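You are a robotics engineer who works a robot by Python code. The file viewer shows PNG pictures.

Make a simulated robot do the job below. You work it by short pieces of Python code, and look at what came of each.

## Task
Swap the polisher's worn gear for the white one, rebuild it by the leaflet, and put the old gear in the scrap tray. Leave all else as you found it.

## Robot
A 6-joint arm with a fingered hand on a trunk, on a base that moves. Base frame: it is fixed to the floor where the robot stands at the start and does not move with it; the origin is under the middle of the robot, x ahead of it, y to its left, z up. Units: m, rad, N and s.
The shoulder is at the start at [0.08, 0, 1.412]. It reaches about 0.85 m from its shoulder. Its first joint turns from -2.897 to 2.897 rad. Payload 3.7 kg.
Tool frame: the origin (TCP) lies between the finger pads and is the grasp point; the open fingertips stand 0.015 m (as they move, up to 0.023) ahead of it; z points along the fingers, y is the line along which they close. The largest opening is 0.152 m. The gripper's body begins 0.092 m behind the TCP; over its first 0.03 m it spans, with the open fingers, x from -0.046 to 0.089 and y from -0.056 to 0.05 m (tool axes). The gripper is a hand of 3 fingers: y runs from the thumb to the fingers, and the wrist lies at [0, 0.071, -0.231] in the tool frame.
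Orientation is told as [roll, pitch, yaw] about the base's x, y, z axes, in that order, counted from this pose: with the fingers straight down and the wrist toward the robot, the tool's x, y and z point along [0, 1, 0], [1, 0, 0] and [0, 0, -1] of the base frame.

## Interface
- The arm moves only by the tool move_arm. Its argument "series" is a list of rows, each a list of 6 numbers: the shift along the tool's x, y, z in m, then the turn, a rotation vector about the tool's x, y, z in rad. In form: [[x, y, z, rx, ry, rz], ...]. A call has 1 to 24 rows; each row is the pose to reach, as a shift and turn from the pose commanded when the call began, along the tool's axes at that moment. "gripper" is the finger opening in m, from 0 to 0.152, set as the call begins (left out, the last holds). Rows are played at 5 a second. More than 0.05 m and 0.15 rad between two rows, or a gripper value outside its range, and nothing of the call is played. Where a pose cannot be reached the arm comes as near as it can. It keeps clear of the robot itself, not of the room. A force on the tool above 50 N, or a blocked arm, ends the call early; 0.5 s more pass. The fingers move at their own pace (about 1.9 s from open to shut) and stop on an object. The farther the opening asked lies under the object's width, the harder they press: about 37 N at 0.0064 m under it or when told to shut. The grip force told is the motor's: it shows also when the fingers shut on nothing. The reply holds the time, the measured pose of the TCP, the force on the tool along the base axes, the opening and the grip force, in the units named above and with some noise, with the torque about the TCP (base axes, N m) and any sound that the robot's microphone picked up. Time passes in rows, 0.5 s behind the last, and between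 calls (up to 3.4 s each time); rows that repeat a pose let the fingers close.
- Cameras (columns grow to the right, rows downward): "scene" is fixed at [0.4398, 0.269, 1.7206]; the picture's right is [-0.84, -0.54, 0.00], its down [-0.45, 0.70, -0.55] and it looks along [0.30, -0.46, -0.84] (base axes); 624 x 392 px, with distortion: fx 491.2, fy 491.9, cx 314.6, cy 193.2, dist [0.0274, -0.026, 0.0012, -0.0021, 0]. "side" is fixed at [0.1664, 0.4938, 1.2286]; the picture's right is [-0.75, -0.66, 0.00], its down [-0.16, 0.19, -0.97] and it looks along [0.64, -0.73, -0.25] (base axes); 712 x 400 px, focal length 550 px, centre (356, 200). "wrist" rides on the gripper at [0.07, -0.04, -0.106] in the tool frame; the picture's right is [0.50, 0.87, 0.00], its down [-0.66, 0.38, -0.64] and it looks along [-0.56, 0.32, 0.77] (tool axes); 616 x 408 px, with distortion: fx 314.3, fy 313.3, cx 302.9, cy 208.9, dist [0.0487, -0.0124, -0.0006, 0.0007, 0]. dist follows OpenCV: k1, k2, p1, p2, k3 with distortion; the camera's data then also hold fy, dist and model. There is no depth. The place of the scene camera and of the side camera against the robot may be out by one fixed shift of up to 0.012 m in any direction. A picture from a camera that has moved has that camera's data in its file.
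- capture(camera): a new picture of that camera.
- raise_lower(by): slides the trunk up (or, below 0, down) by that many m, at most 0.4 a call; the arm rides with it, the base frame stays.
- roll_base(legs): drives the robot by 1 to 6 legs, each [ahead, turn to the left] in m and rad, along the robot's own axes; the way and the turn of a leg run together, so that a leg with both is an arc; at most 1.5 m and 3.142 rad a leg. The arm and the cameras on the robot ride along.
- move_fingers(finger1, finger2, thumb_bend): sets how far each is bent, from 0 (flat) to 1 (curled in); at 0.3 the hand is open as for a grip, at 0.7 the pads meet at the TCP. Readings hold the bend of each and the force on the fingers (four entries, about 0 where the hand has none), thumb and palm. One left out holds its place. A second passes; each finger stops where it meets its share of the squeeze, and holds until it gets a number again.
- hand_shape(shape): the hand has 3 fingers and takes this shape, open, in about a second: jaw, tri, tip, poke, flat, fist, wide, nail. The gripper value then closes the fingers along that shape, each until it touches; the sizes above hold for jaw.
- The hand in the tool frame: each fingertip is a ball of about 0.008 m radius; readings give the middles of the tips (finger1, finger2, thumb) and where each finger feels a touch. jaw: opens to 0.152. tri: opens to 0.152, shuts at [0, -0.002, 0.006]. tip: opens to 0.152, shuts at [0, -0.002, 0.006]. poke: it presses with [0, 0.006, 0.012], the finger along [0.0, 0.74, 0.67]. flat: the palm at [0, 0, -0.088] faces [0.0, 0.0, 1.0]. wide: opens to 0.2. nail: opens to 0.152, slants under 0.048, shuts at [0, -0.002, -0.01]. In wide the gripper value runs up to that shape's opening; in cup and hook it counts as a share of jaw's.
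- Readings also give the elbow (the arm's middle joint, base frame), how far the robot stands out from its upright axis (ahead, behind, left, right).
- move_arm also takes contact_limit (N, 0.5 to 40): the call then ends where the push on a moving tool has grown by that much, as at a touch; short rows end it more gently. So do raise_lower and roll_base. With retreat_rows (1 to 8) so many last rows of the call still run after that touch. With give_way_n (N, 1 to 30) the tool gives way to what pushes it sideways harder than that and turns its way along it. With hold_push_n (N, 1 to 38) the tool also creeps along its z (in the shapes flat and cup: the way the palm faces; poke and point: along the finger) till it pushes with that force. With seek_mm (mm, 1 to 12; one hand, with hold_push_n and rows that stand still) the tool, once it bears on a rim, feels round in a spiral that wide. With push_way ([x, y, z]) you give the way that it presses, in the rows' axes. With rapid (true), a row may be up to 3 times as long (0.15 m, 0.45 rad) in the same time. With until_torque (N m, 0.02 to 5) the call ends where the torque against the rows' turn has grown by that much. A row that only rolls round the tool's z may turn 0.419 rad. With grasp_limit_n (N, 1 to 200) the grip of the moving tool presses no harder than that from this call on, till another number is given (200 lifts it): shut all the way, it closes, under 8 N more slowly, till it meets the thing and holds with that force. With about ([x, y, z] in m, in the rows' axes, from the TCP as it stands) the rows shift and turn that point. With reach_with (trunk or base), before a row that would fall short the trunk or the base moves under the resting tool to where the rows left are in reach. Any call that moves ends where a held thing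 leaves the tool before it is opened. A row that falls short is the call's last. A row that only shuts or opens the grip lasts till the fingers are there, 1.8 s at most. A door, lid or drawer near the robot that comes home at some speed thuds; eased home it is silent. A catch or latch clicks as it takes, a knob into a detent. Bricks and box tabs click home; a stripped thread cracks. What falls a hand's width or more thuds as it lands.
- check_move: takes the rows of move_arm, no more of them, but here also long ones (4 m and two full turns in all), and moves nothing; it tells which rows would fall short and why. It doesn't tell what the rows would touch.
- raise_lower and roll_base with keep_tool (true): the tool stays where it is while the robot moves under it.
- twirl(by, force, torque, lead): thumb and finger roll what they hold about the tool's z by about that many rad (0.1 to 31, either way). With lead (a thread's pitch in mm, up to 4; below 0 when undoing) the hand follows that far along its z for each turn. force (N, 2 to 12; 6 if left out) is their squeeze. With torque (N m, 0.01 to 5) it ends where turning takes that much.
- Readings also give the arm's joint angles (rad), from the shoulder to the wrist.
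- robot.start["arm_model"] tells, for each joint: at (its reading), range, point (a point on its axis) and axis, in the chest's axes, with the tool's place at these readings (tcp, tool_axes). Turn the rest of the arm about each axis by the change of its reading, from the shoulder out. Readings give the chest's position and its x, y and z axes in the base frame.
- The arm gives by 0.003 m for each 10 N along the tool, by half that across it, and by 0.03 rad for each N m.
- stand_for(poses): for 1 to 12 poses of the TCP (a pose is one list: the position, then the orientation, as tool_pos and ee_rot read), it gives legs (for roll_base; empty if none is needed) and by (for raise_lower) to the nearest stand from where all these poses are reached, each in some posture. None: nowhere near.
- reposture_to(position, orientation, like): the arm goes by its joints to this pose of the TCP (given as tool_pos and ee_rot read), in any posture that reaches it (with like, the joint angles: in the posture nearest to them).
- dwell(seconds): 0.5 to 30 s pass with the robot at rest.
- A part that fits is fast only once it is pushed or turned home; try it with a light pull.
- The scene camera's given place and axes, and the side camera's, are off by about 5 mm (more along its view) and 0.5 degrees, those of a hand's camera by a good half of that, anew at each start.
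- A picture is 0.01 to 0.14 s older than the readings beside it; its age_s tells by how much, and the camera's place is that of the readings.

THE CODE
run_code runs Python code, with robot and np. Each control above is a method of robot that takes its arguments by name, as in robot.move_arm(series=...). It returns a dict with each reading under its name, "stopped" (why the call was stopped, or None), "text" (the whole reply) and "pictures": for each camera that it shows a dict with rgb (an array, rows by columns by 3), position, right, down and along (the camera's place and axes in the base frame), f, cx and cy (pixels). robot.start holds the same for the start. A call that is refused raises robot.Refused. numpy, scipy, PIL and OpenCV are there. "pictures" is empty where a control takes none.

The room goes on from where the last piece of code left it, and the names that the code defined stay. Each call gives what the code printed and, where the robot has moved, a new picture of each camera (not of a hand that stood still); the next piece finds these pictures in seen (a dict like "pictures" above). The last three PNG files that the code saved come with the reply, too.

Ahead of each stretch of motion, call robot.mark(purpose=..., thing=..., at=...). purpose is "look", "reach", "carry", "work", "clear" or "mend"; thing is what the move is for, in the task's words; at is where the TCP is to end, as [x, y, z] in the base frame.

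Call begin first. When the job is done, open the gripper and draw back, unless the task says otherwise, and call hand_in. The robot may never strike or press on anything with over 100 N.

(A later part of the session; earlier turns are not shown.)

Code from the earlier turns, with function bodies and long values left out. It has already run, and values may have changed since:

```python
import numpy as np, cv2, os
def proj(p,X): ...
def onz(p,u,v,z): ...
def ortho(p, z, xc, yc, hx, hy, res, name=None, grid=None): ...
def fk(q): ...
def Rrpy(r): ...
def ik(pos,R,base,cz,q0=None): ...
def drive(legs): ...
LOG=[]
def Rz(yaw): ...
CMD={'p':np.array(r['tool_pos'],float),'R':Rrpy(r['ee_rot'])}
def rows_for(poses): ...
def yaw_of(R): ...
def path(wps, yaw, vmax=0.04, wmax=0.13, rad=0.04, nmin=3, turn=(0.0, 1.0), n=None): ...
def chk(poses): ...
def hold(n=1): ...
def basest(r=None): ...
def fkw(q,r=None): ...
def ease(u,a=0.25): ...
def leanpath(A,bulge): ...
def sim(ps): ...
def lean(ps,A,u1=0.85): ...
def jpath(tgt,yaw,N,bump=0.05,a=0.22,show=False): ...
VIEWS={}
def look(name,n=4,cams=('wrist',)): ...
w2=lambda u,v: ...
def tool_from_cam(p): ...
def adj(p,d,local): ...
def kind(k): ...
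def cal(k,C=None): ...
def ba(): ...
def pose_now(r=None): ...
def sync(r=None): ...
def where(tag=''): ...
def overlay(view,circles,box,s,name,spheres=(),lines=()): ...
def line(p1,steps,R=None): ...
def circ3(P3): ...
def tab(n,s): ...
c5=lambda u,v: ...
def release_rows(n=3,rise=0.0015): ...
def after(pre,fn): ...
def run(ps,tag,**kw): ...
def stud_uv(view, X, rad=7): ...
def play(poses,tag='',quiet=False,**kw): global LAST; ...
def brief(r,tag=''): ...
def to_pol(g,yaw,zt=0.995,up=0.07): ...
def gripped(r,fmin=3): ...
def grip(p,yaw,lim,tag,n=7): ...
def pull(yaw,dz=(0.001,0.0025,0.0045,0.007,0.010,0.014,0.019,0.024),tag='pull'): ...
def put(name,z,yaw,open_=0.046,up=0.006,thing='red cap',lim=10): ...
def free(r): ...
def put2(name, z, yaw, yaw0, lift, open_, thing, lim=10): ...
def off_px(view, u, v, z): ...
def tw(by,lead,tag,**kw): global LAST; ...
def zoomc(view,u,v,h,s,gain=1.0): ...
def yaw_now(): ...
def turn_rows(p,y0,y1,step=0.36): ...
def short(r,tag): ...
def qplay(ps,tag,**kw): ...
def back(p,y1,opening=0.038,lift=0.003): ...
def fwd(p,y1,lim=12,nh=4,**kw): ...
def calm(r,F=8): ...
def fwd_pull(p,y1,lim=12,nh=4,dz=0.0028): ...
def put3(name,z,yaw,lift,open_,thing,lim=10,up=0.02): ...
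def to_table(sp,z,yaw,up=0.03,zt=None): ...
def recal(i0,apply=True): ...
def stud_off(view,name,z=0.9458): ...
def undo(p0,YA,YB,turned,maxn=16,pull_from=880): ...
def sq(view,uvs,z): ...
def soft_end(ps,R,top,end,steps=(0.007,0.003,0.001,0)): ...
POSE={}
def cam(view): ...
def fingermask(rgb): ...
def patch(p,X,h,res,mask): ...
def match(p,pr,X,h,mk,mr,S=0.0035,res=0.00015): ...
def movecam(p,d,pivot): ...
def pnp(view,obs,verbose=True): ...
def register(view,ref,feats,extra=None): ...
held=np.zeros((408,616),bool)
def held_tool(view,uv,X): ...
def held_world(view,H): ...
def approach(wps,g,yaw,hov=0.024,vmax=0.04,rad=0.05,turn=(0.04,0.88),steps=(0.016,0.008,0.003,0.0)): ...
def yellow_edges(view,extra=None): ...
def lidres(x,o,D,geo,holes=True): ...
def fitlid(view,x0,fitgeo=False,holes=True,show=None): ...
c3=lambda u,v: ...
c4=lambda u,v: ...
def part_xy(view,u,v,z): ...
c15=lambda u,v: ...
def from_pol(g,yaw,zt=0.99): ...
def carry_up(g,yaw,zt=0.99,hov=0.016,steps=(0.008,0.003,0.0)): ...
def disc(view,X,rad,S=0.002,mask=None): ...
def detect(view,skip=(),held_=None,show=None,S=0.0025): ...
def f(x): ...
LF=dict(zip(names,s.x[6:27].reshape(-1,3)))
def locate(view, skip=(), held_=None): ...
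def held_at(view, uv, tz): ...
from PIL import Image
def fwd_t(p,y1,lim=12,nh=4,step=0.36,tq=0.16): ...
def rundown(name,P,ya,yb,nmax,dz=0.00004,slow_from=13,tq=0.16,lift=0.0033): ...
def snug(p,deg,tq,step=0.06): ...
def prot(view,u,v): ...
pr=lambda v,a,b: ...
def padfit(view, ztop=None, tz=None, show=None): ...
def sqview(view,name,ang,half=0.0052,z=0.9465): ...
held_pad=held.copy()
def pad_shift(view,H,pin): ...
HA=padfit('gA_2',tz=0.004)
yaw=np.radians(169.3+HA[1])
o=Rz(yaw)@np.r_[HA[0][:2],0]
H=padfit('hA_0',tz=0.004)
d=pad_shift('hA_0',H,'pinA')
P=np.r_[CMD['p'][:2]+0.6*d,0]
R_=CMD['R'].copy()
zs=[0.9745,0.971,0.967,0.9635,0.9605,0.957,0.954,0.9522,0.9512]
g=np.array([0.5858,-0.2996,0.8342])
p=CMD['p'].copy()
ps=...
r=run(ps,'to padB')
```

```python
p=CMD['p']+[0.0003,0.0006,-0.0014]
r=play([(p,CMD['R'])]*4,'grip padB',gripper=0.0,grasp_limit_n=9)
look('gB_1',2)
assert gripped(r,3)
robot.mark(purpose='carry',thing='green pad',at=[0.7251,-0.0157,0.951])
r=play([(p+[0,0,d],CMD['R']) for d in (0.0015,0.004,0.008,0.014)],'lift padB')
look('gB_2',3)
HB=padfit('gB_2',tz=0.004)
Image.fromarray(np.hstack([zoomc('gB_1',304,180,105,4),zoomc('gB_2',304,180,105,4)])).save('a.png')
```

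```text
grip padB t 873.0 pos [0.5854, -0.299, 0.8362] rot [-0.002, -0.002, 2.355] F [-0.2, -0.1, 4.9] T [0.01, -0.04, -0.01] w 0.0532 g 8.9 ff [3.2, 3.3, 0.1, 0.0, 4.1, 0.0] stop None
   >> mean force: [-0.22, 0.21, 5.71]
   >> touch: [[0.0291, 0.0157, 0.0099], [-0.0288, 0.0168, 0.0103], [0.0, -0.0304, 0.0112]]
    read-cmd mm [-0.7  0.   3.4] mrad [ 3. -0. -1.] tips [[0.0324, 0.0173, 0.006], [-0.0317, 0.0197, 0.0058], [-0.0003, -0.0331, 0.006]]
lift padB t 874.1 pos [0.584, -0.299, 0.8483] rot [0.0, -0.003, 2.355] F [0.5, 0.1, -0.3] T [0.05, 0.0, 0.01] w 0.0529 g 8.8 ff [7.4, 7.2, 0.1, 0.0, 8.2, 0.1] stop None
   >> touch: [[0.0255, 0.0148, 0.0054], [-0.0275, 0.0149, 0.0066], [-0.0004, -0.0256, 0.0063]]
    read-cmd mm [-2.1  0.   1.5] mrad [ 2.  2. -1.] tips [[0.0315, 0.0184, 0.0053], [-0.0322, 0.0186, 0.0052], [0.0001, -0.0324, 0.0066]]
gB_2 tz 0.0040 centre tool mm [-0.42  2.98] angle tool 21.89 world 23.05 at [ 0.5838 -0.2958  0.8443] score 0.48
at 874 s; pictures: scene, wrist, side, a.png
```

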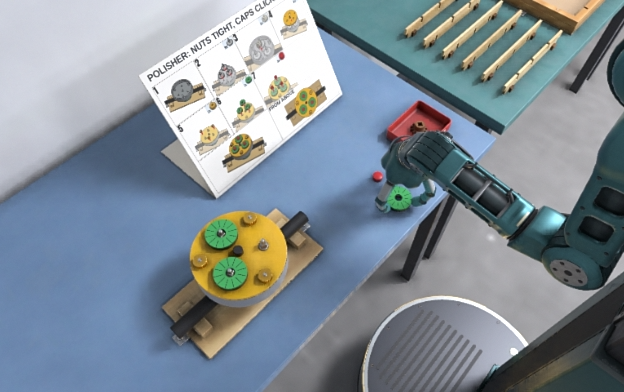

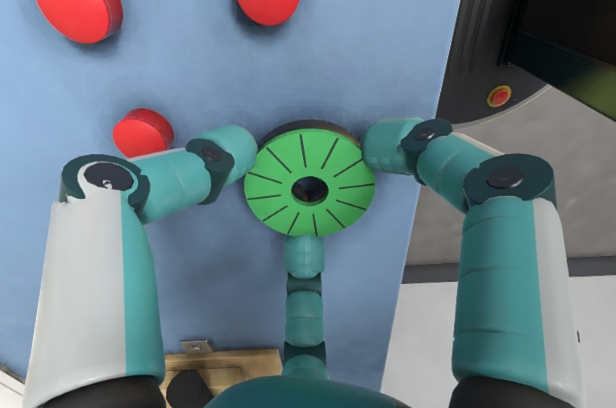

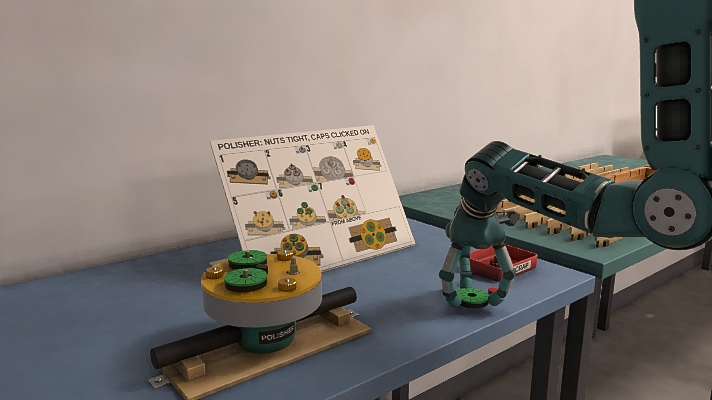

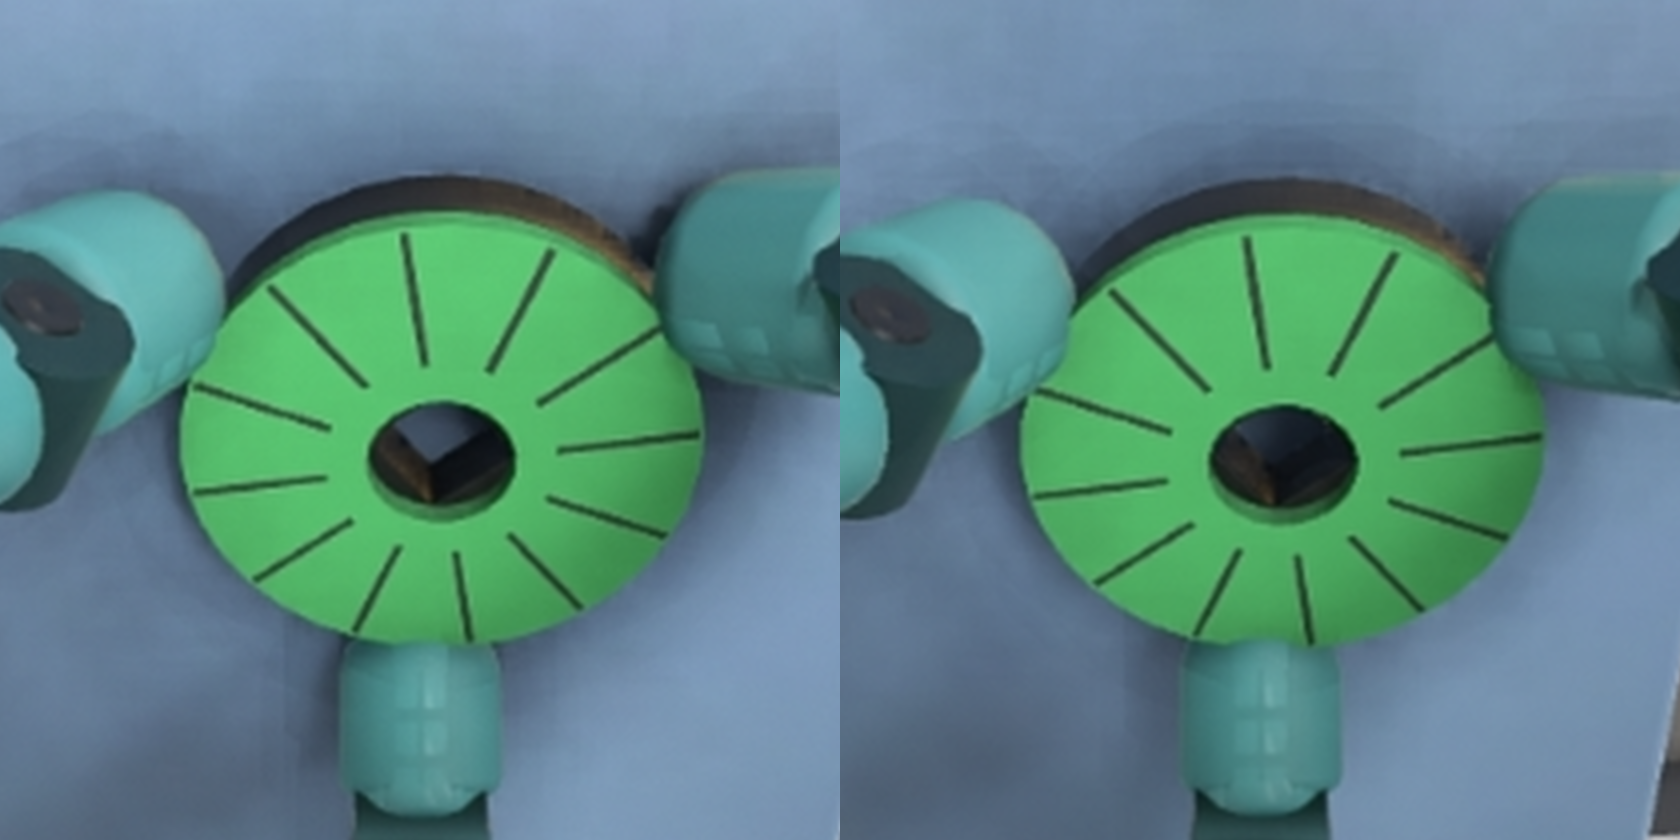

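```python
for v in ('m2_8','m2_11'):
    if v not in POSE: locate(v,skip=('stud1','stud2','stud3'))
Image.fromarray(np.hstack([sqview(v,'pinB',53) for v in ('m2_8','m2_11','sC_1')])).save('b.png')
yaw=np.radians(143.6+HB[1])
o=Rz(yaw)@np.r_[HB[0][:2],0]
g=np.r_[np.array(LF['pinB'])[:2]-o[:2]+[0.0001,-0.0006],0.9765];print(np.degrees(yaw),g)
p=CMD['p'].copy()
ps=approach([p+[0,0,0.06],[0.655,-0.15,0.986],[g[0],g[1],0.992]],g,yaw,hov=0.007,rad=0.04,steps=(0.003,0.0),turn=(0.1,0.9),vmax=0.036)
r=run(ps,'carry padB')
look('hB_0',5,cams=('wrist',))
Image.fromarray(zoomc('hB_0',304,180,105,4)).save('a.png')
locate('hB_0',skip=('stud3','stud2','stud1','pinB'),held_=held_pad)
H=padfit('hB_0',tz=0.004)
d=pad_shift('hB_0',H,'pinB')
```

```text
m2_8 ['pinB', 'pinC'] 250 tcp [0.6873 0.0327 0.9501] d [-0.1  0.4 -0.2 -0.6  0.5 -1.1] sig [0.1  0.17 0.25] res px 0.6
165.48829334620046 [ 0.728  -0.0175  0.9765]
n 18 err 0.0 q6min -1.73 q7 -2.55 -2.44 elbow 1.76 step 0.034 0.058
carry padB t 878.2 pos [0.7278, -0.0166, 0.9759] rot [0.001, -0.008, 2.889] F [0.4, 0.4, 0.4] T [0.01, 0.01, -0.02] w 0.0527 g 9.2 ff [7.3, 6.9, 0.0, 0.0, 8.0, 0.0] stop None
   >> touch: [[0.0255, 0.0146, 0.0063], [-0.0276, 0.0147, 0.006], [0.0001, -0.0267, 0.0057]]
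    read-cmd mm [-0.2  0.9 -0.6] mrad [1. 8. 1.] tips [[0.0315, 0.0184, 0.0053], [-0.0311, 0.0182, 0.0049], [0.0001, -0.0324, 0.0066]]
hB_0 ['pinC'] 478 tcp [ 0.7273 -0.0162  0.9765] d [-1.4  1.1  0.6 -1.6 -0.5  1.6] sig [0.26 0.16 0.29] res px 0.4
hB_0 tz 0.0040 centre tool mm [-0.3   2.73] angle tool 21.89 world 23.62 at [ 0.7261 -0.0163  0.9719] score 0.47
pad at [ 0.7248 -0.0152  0.9765] shift [ 0.0004 -0.0005]
at 878 s; pictures: scene, wrist, side, b.png, a.png
```

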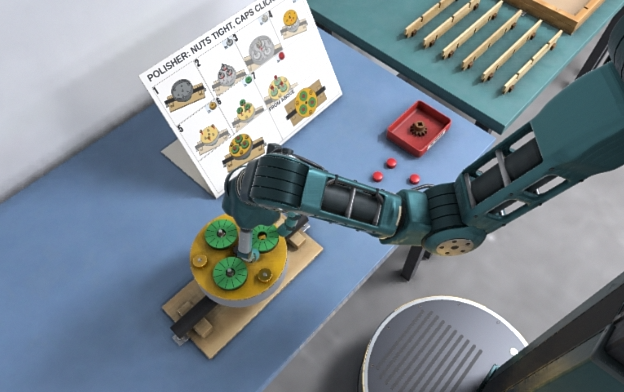

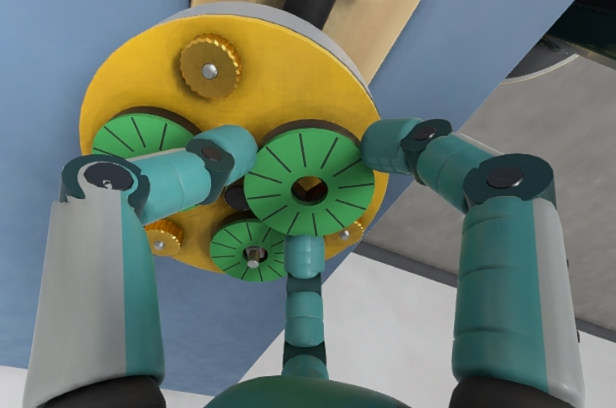

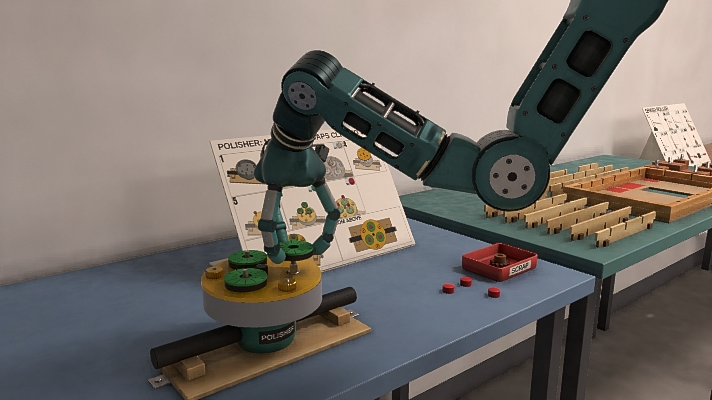

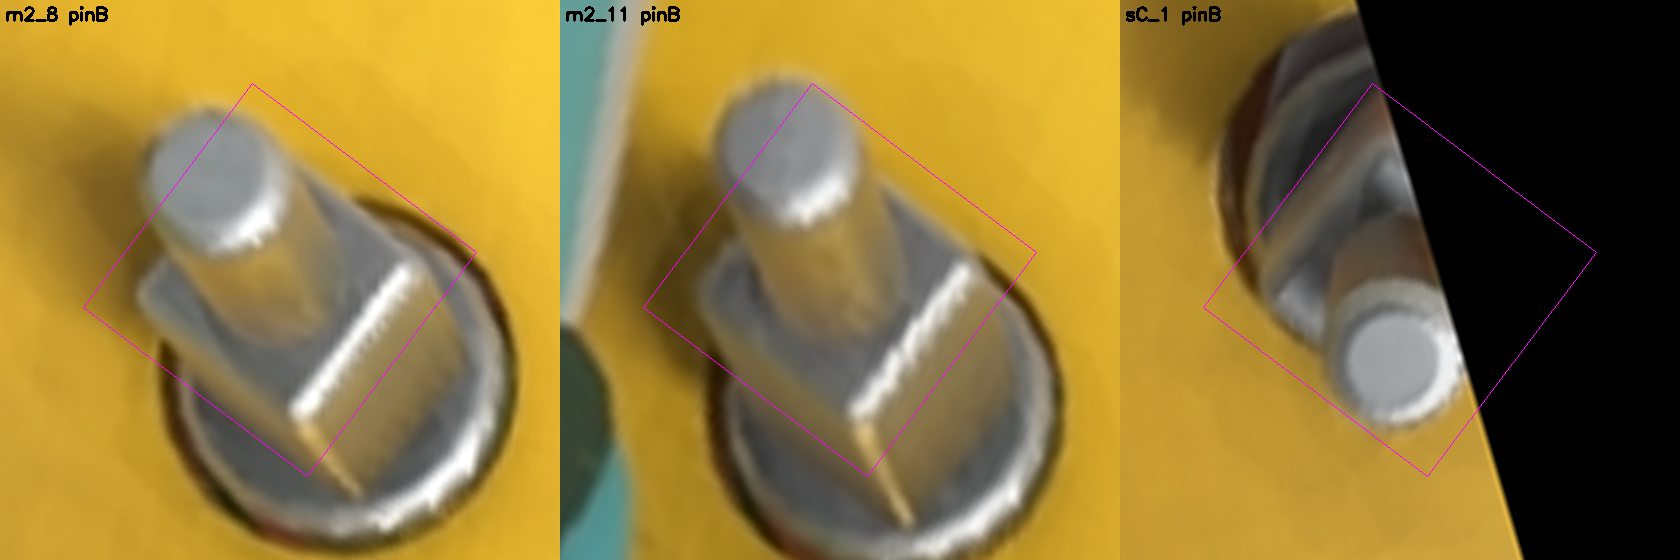

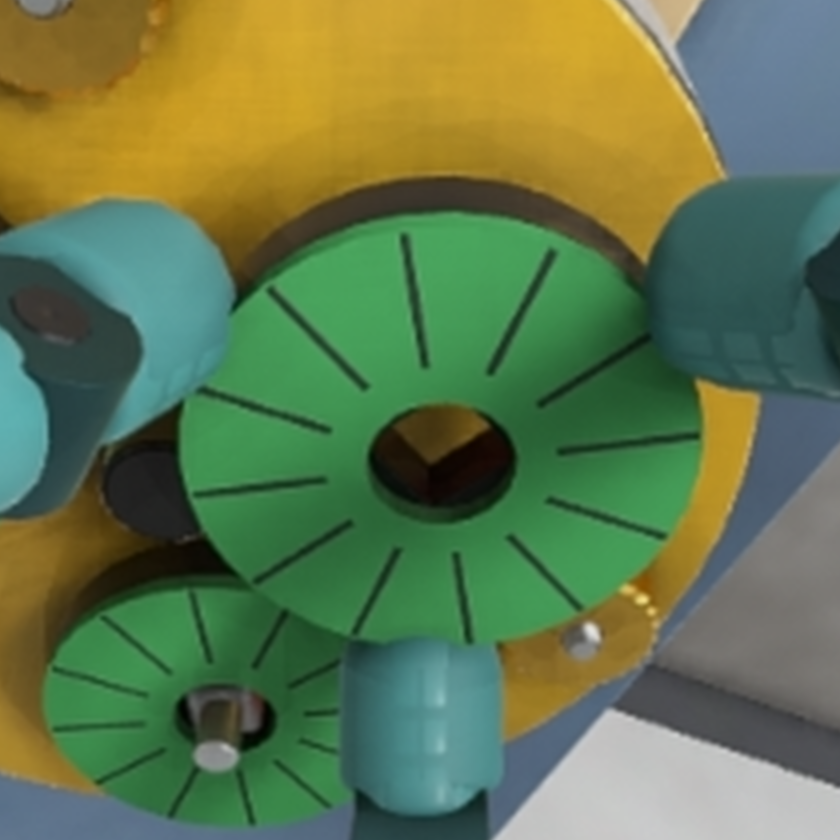

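```python
P=np.r_[CMD['p'][:2]+0.5*d,0];R_=CMD['R'].copy()
zs=[0.9745,0.971,0.967,0.9635,0.9605,0.957,0.954,0.9522,0.9510]
r=play([(P+[0,0,z],R_) for z in zs],'lower pad',contact_limit=4)
look('sB_0',4,cams=('wrist',))
Image.fromarray(np.hstack([zoomc('w20',304,180,105,4),zoomc('sB_0',304,180,105,4)])).save('a.png')
```

```text
lower pad t 881.0 pos [0.727, -0.0169, 0.9524] rot [-0.004, -0.003, 2.89] F [1.2, 3.1, 3.3] T [0.07, -0.03, -0.03] w 0.0507 g 9.0 ff [6.0, 6.9, 0.0, 0.0, 6.2, 0.1] stop None
   >> touch: [[0.0248, 0.014, 0.0063], [-0.0268, 0.0145, 0.0059], [0.0004, -0.0266, 0.0062]]
    read-cmd mm [-1.2  0.8  1.4] mrad [5. 2. 2.] tips [[0.0285, 0.0162, 0.0051], [-0.0292, 0.0159, 0.0057], [-0.0001, -0.029, 0.005]]
at 881 s; pictures: scene, wrist, side, a.png
```

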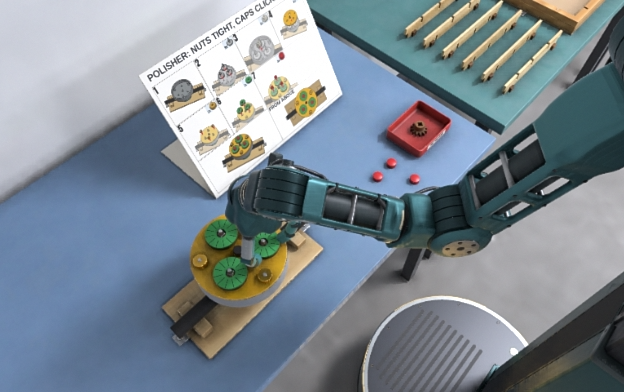

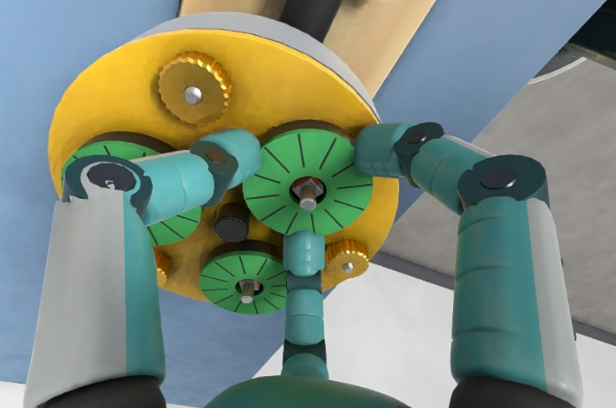

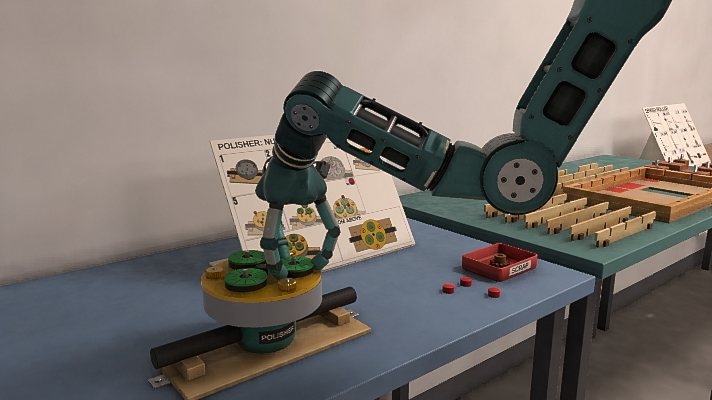

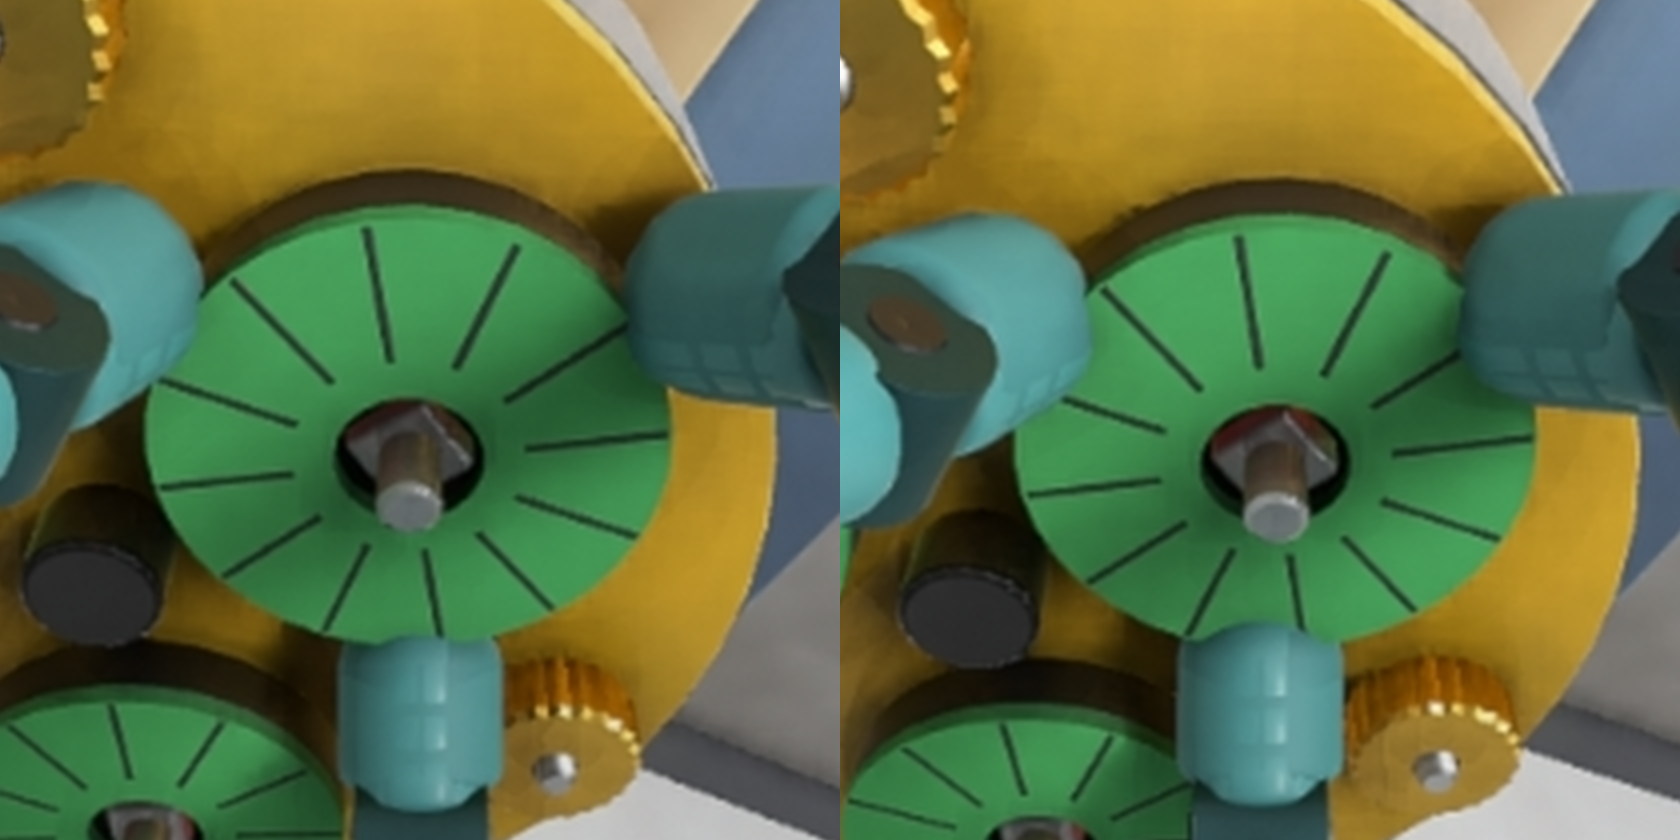

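```python
robot.mark(purpose='clear',thing='green pad',at=[P[0],P[1],0.985])
r=play([(P+o_,R_) for o_ in ([-0.0005,0.0005,0.9515],[-0.0015,0.0012,0.9525],[-0.002,0.0015,0.955])],'release',gripper=0.066)
look('sB_1',3)
for i in range(0,26):
    l=LOG[i];r_=l[1];print(i,l[0],r_['tool_pos'],r_['contact_force'],r_['grip_width'],r_['finger forces'],r_.get('touch'),r_['stopped'],[x for x in r_['text'].split('\n') if x.startswith('heard')])
```

```text
release t 882.8 pos [0.7253, -0.0165, 0.9534] rot [-0.002, -0.006, 2.89] F [-0.2, 0.1, -0.7] T [0.0, 0.05, 0.0] w 0.0655 g 0.0 ff [0.0, 0.0, 0.0, 0.0, 0.1, 0.0] stop None
    read-cmd mm [-0.9 -0.3 -1.6] mrad [3. 5. 2.] tips [[0.0357, 0.0206, 0.0061], [-0.0353, 0.0192, 0.0059], [0.0001, -0.0411, 0.0058]]
0 to capB [0.7371, -0.0252, 0.9957] [0.3, 0.0, 0.5] 0.038 [0.0, 0.0, 0.0, 0.0, 0.0, 0.1] None None []
1 above capB [0.7256, -0.0134, 0.9756] [-0.4, 0.2, 0.2] 0.038 [0.0, 0.0, 0.0, 0.0, 0.0, 0.0] None None []
2 touch pad [0.7256, -0.0169, 0.9701] [-0.8, -0.8, -0.6] 0.0317 [0.0, 0.1, 0.0, 0.0, 0.0, 0.0] None stopped in row 3: the force on the tool changed by as much as was asked; the commanded pose now lies on the row's line, as far along as the tool got []
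3 touch pad [0.7254, -0.0166, 0.9641] [-1.2, -0.2, 1.6] 0.032 [0.6, 0.8, 0.0, 0.0, 0.1, 0.0] [[0.0219, 0.0081, 0.0156], [-0.0195, 0.0113, 0.0153], None] stopped in row 7: the force on the tool changed by as much as was asked; the commanded pose now lies on the row's line, as far along as the tool got []
4 grip cap [0.7255, -0.0165, 0.9642] [-1.9, -1.2, 2.7] 0.0253 [2.4, 1.7, 0.0, 0.1, 0.0, 0.1] [[0.0094, 0.0063, 0.0089], [-0.015, 0.0071, 0.0097], None] None []
5 grip cap [0.7231, -0.0178, 0.9612] [-2.7, 0.5, -0.2] 0.0253 [19.1, 23.7, 0.0, 0.0, 18.0, 0.0] [[0.0069, 0.003, 0.0042], [-0.0122, 0.0058, 0.0049], [-0.0007, -0.0124, 0.0036]] None []
6 pull cap [0.7253, -0.0166, 0.9924] [-0.3, -0.5, 0.1] 0.0233 [17.9, 19.6, 0.0, 0.0, 19.4, 0.1] [[0.0059, 0.0032, 0.003], [-0.0105, 0.0052, 0.0033], [0.0001, -0.0131, 0.0026]] None ['heard: pop']
7 carry capB [0.6496, -0.329, 0.8485] [-0.3, 0.2, -0.1] 0.023 [17.0, 20.2, 0.0, 0.1, 21.5, 0.0] [[0.0051, 0.0027, 0.003], [-0.0102, 0.0052, 0.0031], [0.0006, -0.0139, 0.0019]] None []
8 set capB [0.6505, -0.3293, 0.8333] [0.9, -1.5, 1.4] 0.0229 [5.8, 9.8, 0.1, 0.1, 9.6, 0.1] [[0.0058, 0.0038, 0.0038], [-0.0098, 0.0046, 0.0047], [-0.0007, -0.0132, 0.0022]] stopped in row 11: the force on the tool changed by as much as was asked; the commanded pose now lies on the row's line, as far along as the tool got []
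9 release [0.6507, -0.3293, 0.8342] [-0.6, -0.6, 0.3] 0.0303 [0.0, 0.4, 0.1, 0.0, 0.5, 0.0] [None, [-0.0126, 0.0055, 0.0034], [-0.0018, -0.0121, 0.0036]] None []
10 to capA [0.7967, 0.009, 0.9638] [-0.7, 0.2, 3.0] 0.03 [0.2, 1.4, 0.0, 0.0, 1.2, 0.1] [None, [-0.0109, 0.006, 0.005], [-0.0012, -0.0114, 0.0051]] None []
11 open, rise [0.7971, 0.0078, 0.9732] [-0.4, -0.4, -0.1] 0.0428 [0.1, 0.0, 0.0, 0.0, 0.1, 0.0] None None []
12 grip capB [0.7985, 0.0085, 0.9731] [-0.5, -0.3, 0.7] 0.0199 [7.4, 7.6, 0.0, 0.0, 8.0, 0.0] [[0.0089, 0.0032, 0.0048], [-0.0105, 0.0037, 0.0053], [0.0011, -0.011, 0.0048]] None []
13 carry capB [0.6491, -0.3298, 0.8352] [-1.5, 0.6, 3.3] 0.0191 [8.0, 8.1, 0.1, 0.0, 12.0, 0.0] [[0.0096, 0.0029, 0.0059], [-0.0106, 0.0035, 0.0065], [0.0004, -0.013, 0.0071]] None []
14 release [0.65, -0.3301, 0.8354] [-0.8, -0.2, 1.5] 0.0445 [0.7, 0.6, 0.0, 0.0, 0.3, 0.0] [[0.0261, 0.013, 0.0163], [-0.0252, 0.0143, 0.0168], None] None []
15 to capA [0.8, 0.0087, 0.963] [-0.1, -0.5, 0.4] 0.0375 [0.4, 0.6, 0.0, 0.0, 0.1, 0.0] [[0.0223, 0.0117, 0.0153], [-0.0237, 0.0118, 0.0158], None] None []
16 grip capA [0.7989, 0.0089, 0.9639] [0.5, 0.5, 0.2] 0.0163 [10.6, 14.7, 0.0, 0.1, 13.0, 0.1] [[0.0091, 0.0064, 0.0062], [-0.0109, 0.0056, 0.0072], [-0.0002, -0.0099, 0.0058]] None []
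17 pull [0.801, 0.0095, 0.9906] [0.1, 0.2, 0.6] 0.0151 [14.7, 16.9, 0.1, 0.0, 15.7, 0.0] [[0.0091, 0.0056, 0.0049], [-0.0108, 0.0054, 0.0065], [0.0002, -0.0095, 0.0046]] None ['heard: pop']
18 carry capA [0.6419, -0.3834, 0.8364] [1.6, 0.6, 0.2] 0.015 [5.5, 7.7, 0.0, 0.0, 6.3, 0.0] [[0.0082, 0.0059, 0.0053], [-0.0114, 0.0057, 0.0064], [0.0006, -0.0098, 0.006]] None []
19 release [0.6421, -0.3809, 0.8383] [0.4, -0.9, 0.2] 0.0454 [0.1, 0.0, 0.1, 0.0, 0.0, 0.0] None None []
20 to capC [0.7396, 0.0611, 0.9642] [-0.6, -0.1, -0.3] 0.0375 [0.1, 0.0, 0.1, 0.0, 0.0, 0.0] None None []
21 grip capC [0.7401, 0.0587, 0.9643] [1.5, 0.2, -0.2] 0.0164 [10.7, 11.7, 0.0, 0.1, 13.0, 0.0] [[0.0094, 0.0049, 0.0057], [-0.0104, 0.0068, 0.0057], [0.0005, -0.0095, 0.0059]] None []
22 pull [0.7394, 0.0591, 0.9885] [0.5, 1.2, 0.5] 0.0152 [15.9, 15.8, 0.0, 0.1, 16.0, 0.0] [[0.0089, 0.0048, 0.0055], [-0.0114, 0.007, 0.0048], [-0.0004, -0.0094, 0.0053]] None ['heard: pop']
23 carry capC [0.5786, -0.3726, 0.8355] [-0.5, -0.5, 0.3] 0.0159 [9.3, 9.3, 0.0, 0.1, 10.1, 0.0] [[0.01, 0.0047, 0.005], [-0.0099, 0.0062, 0.0046], [0.0002, -0.0098, 0.0049]] None []
24 release [0.5785, -0.3725, 0.8377] [0.1, 0.2, 0.0] 0.0483 [0.0, 0.0, 0.0, 0.1, 0.0, 0.1] None None []
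25 up [0.594, -0.3353, 0.9218] [-0.1, 0.6, 0.1] 0.0483 [0.0, 0.0, 0.0, 0.0, 0.0, 0.1] None None []
at 883 s; pictures: scene, wrist, side
```

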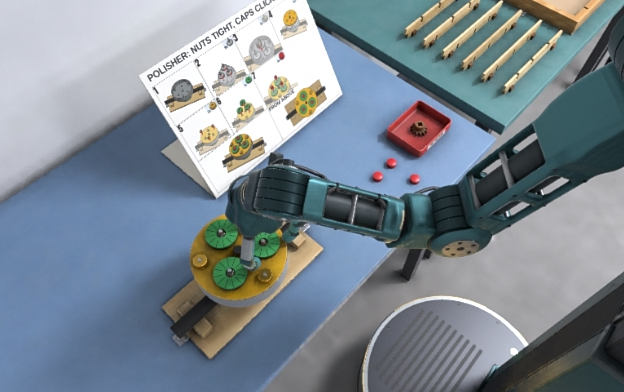

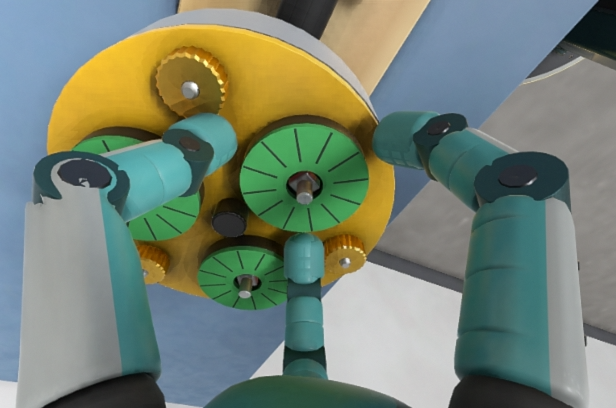

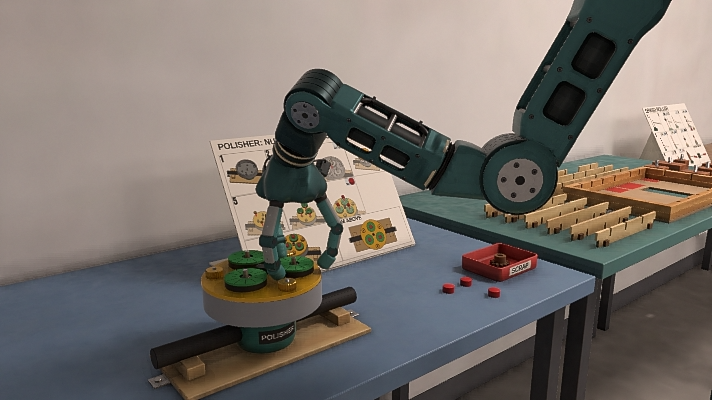

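```python
p=CMD['p'].copy()
r=play([(p+[0,0,0.007],CMD['R']),(p+[0,0,0.018],CMD['R']),(p+[-0.001,-0.003,0.028],CMD['R'])],'up')
print(onz(cal('gB_2'),141,134,0.832),onz(cal('p3_0'),277,48,0.832))
g=np.array([0.6505,-0.3295,0.8352]);p=CMD['p'].copy()
robot.mark(purpose='reach',thing='red cap',at=g.tolist())
ps=approach([[p[0]-0.005,p[1]-0.02,0.988],[0.68,-0.14,0.982],[g[0],g[1],g[2]+0.07]],g,np.radians(125),rad=0.04,turn=(0.1,0.88))
r=run(ps,'to capB',gripper=0.038)
look('kB_0',4)
Image.fromarray(zoomc('kB_0',304,180,60,7)).save('a.png')
```

```text
up t 883.8 pos [0.7252, -0.0201, 0.9844] rot [-0.002, -0.006, 2.89] F [0.3, -0.1, 0.4] T [0.02, 0.0, -0.01] w 0.0655 g 0.0 ff [0.0, 0.0, 0.1, 0.1, 0.1, 0.0] stop None
    read-cmd mm [-0.  -0.9  1.4] mrad [3. 5. 2.] tips [[0.0357, 0.0206, 0.0061], [-0.0353, 0.0192, 0.0059], [0.0001, -0.0411, 0.0058]]
[ 0.6479 -0.3357  0.832 ] [ 0.6506 -0.3333  0.832 ]
n 18 err 0.0 q6min -1.7 q7 -2.51 -2.3 elbow 1.75 step 0.037 0.09
to capB t 887.7 pos [0.6517, -0.33, 0.8362] rot [0.001, 0.002, 2.186] F [0.3, 0.1, 2.9] T [0.0, 0.03, -0.02] w 0.0369 g 0.0 ff [1.0, 0.9, 0.0, 0.0, 0.4, 0.0] stop None
   >> touch: [[0.0222, 0.0138, 0.0153], [-0.0218, 0.0128, 0.016], [-0.0003, -0.0291, 0.0162]]
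    read-cmd mm [ 1.2 -0.5  1. ] mrad [-2. -0.  4.] tips [[0.0235, 0.0139, 0.006], [-0.0225, 0.013, 0.006], [0.0006, -0.0269, 0.0068]]
at 888 s; pictures: scene, wrist, side, a.png
```

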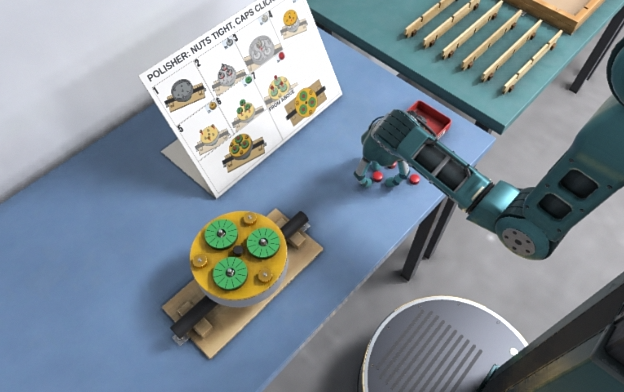

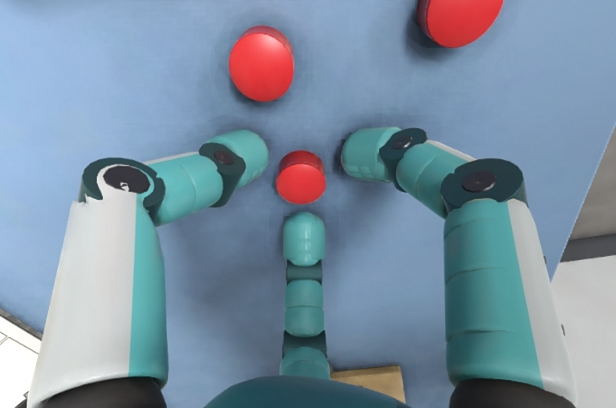

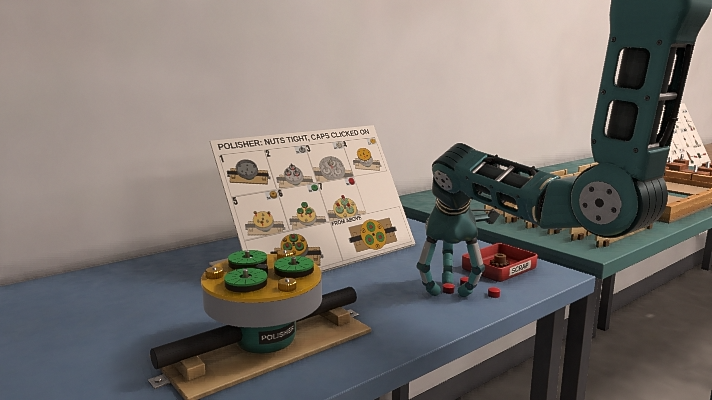

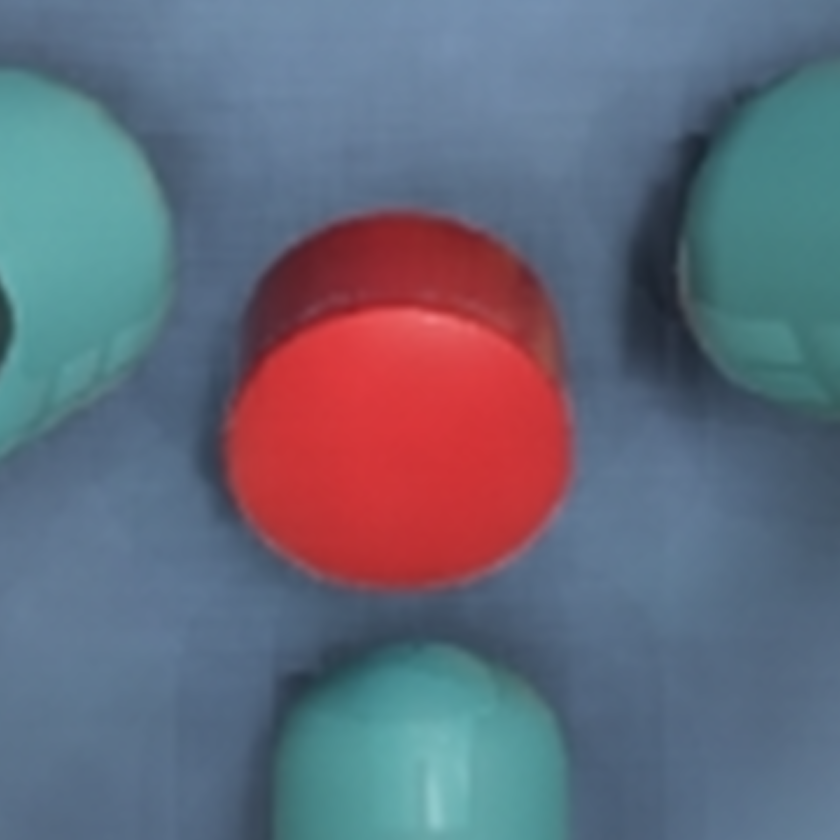

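```python
def capfit(view,tz):
    # centre of the cap's top face in tool axes, from its lower half outline and the two cylinder edges
    v=VIEWS[view];p=cal(view);a,Rt=tool_from_cam(v);im=v['rgb'].astype(np.float32)
    red=(im[...,0]-np.maximum(im[...,1],im[...,2]))/(im.sum(2)/3+15)
    from scipy.ndimage import map_coordinates
    from scipy.optimize import minimize
    th=np.linspace(0,2*np.pi,120,endpoint=False);dcam=np.array([0.07,-0.04])/np.hypot(0.07,0.04)
    far=(np.cos(th)*dcam[0]+np.sin(th)*dcam[1])<0.05
    def ring(c,r,z,m): return proj(p,a+np.c_[c[0]+r*np.cos(th[m]),c[1]+r*np.sin(th[m]),np.full(m.sum(),z)]@Rt.T)
    sm=lambda uv:np.clip(map_coordinates(red,[uv[:,1],uv[:,0]],order=1),0,0.9)
    near=(np.cos(th)*dcam[0]+np.sin(th)*dcam[1])>0.8
    def sc(x):
        c=x[:2]*1e-3
        return -((sm(ring(c,0.0106,tz,far))-sm(ring(c,0.0114,tz,far))).mean()+0.3*(sm(ring(c,0.0106,tz+0.012,near))-sm(ring(c,0.0114,tz+0.012,near))).mean())
    b=min(((sc(np.array([x,y])),x,y) for x in np.arange(-4,4.1,0.4) for y in np.arange(-4,4.1,0.4)))
    s=minimize(sc,np.array(b[1:]),method='Nelder-Mead',options=dict(initial_simplex=np.array(b[1:])+np.array([[0,0],[.3,0],[0,.3]])))
    c=s.x*1e-3;print(view,'cap centre tool mm',s.x.round(2),'score %.2f'%-s.fun)
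    z=zoomc(view,304,180,60,7).copy();al=np.ones(120,bool)
    for uv in np.r_[ring(c,0.011,tz,al),ring(c,0.011,tz+0.012,near)]: cv2.circle(z,(int(round((uv[0]-244)*7+3)),int(round((uv[1]-120)*7+3))),1,(255,255,255),-1)
    return c,z
c,z0=capfit('kB_0',0.004)
o=CMD['R']@np.r_[c,0]
p=CMD['p']+[0.6*o[0],0.6*o[1],0.0006]
r=play([(p,CMD['R'])]*4,'grip capB',gripper=0.0,grasp_limit_n=12)
if not gripped(r,4): r=play(hold(2),'wait')
assert gripped(r,4)
look('kB_1',3)
c,z1=capfit('kB_1',0.004)
yaw=np.radians(165);o=Rz(yaw)@np.r_[c,0]
g=np.r_[np.array(LF['pinB'])[:2]-o[:2]+[0.0002,-0.0005],0.9775]
robot.mark(purpose='carry',thing='red cap',at=[g[0],g[1],0.964])
ps=carry_up(g,yaw,zt=0.993,hov=0.007,steps=(0.003,0.0))
r=run(ps,'carry capB')
look('kB_2',5,cams=('wrist','side'))
c,z2=capfit('kB_2',0.004)
locate('kB_2',skip=('stud3','stud2','stud1','pinB'),held_=held)
Image.fromarray(np.hstack([z0,z2])).save('a.png')
X=POSE['kB_2']['tcp']+CMD['R']@np.r_[c,0];d=np.array(LF['pinB'])[:2]-X[:2];print(X,d,circ3(r['touch']),circ3(r['fingertips']))
```

```text
kB_0 cap centre tool mm [ 0.87 -2.35] score 0.73
grip capB t 889.0 pos [0.6506, -0.3297, 0.8351] rot [0.001, 0.0, 2.186] F [-0.1, 0.4, -0.3] T [0.02, 0.03, 0.06] w 0.0181 g 12.1 ff [8.3, 8.5, 0.0, 0.0, 7.7, 0.1] stop None
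   >> mean force: [0.28, -0.39, 1.42]
   >> touch: [[0.0101, 0.0062, 0.0067], [-0.0099, 0.0056, 0.0065], [-0.0002, -0.0088, 0.0047]]
    read-cmd mm [-0.3  1.3 -0.7] mrad [-1.  1.  4.] tips [[0.0144, 0.0088, 0.0059], [-0.015, 0.0092, 0.0069], [0.0, -0.0148, 0.0061]]
kB_1 cap centre tool mm [0.33 1.17] score 0.64
n 18 err 0.0 q6min -1.71 q7 -2.52 -2.31 elbow 1.76 step 0.038 0.07
carry capB t 893.1 pos [0.7259, -0.0155, 0.9766] rot [0.005, -0.004, 2.876] F [-0.1, -0.1, -0.1] T [0.0, 0.02, -0.03] w 0.017 g 11.5 ff [10.7, 10.5, 0.0, 0.0, 9.8, 0.0] stop None
   >> touch: [[0.0098, 0.0068, 0.0042], [-0.0104, 0.0063, 0.0048], [-0.0006, -0.0085, 0.0047]]
    read-cmd mm [-0.7  0.7 -0.9] mrad [-4.  5. -4.] tips [[0.0153, 0.009, 0.0062], [-0.0139, 0.0077, 0.0054], [0.0002, -0.0141, 0.0065]]
kB_2 cap centre tool mm [-0.28  1.48] score 0.48
kB_2 ['pinC'] 419 tcp [ 0.7254 -0.0155  0.9765] d [-0.6 -0.4 -0.8 -3.2  1.1 -0.2] sig [0.25 0.16 0.35] res px 0.1
[ 0.724  -0.0148  0.9765] [ 0.0011 -0.0009] (array([-0.0002,  0.0024]), np.float64(0.010918500270747863)) (array([0.001 , 0.0019]), np.float64(0.015989309181135364))
at 893 s; pictures: scene, wrist, side, a.png
```

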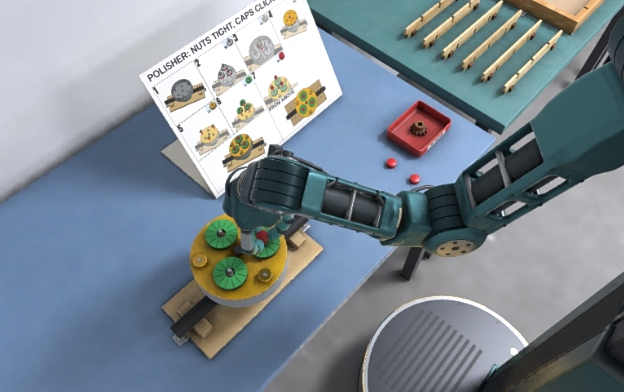

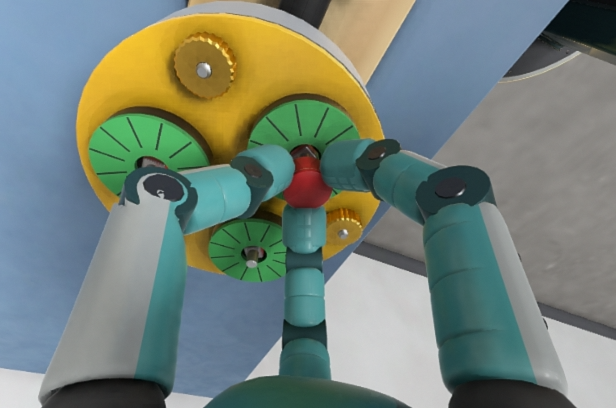

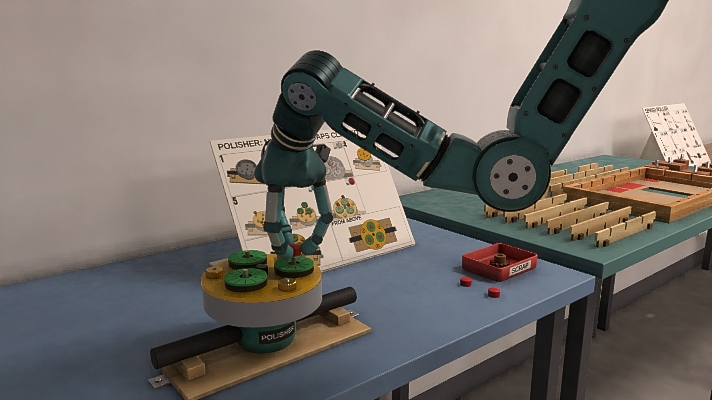

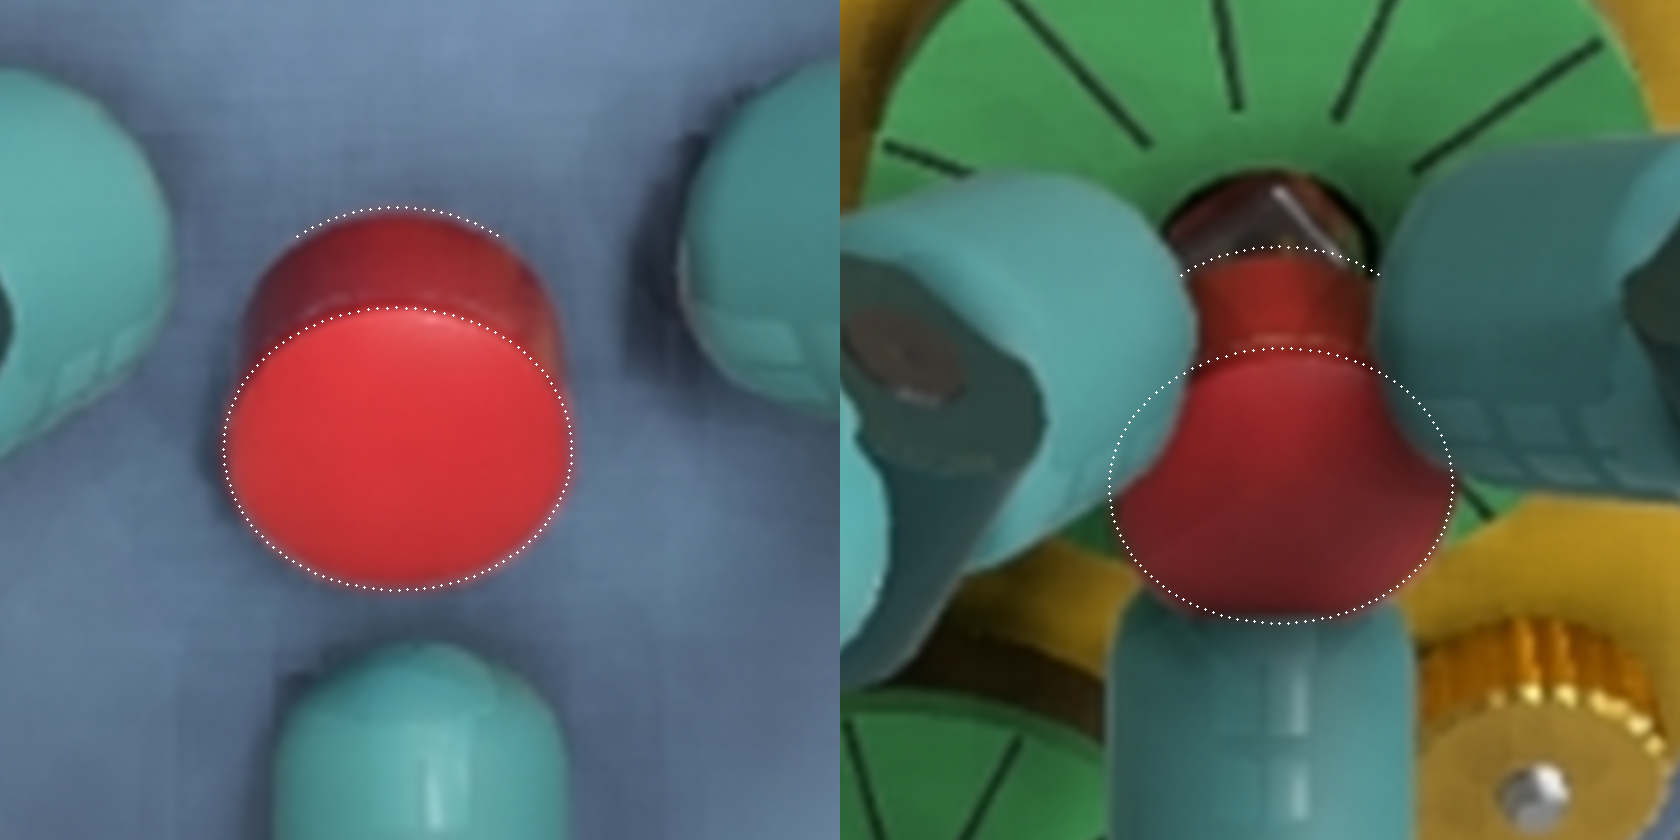

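```python
P=np.r_[CMD['p'][:2]+[0.0011,-0.0010],0];R_=CMD['R'].copy()
robot.mark(purpose='work',thing='red cap',at=[P[0],P[1],0.963])
zs=[0.976,0.974,0.972,0.970,0.968,0.966,0.9645,0.9635]
r=play([(P+[0,0,z],R_) for z in zs],'lower cap',contact_limit=5)
look('kB_3',4,cams=('wrist','side'))
uv=proj(VIEWS['kB_3_side'],np.array([[0.7251,-0.0157,0.955]]))[0]
Image.fromarray(np.hstack([zoomc('kB_3',304,180,60,7),zoomc('kB_3_side',uv[0],uv[1],35,12,1.5)])).save('a.png')
```

```text
lower cap t 894.9 pos [0.727, -0.0168, 0.9696] rot [0.003, -0.004, 2.876] F [0.6, -0.4, 0.8] T [0.01, 0.03, 0.0] w 0.0175 g 12.5 ff [10.5, 11.0, 0.0, 0.0, 9.8, 0.0] stop stopped in row 7: the force on the tool changed by as much as was asked; the commanded pose now lies on the row's line, as far along as the tool got
   >> touch: [[0.0094, 0.0073, 0.0055], [-0.0097, 0.0057, 0.0043], [0.0003, -0.0085, 0.0043]]
    read-cmd mm [-0.7  0.4  0. ] mrad [-2.  5. -4.] tips [[0.0155, 0.0077, 0.0052], [-0.0139, 0.0077, 0.0054], [0.0002, -0.0141, 0.0065]]
at 895 s; pictures: scene, wrist, side, a.png
```

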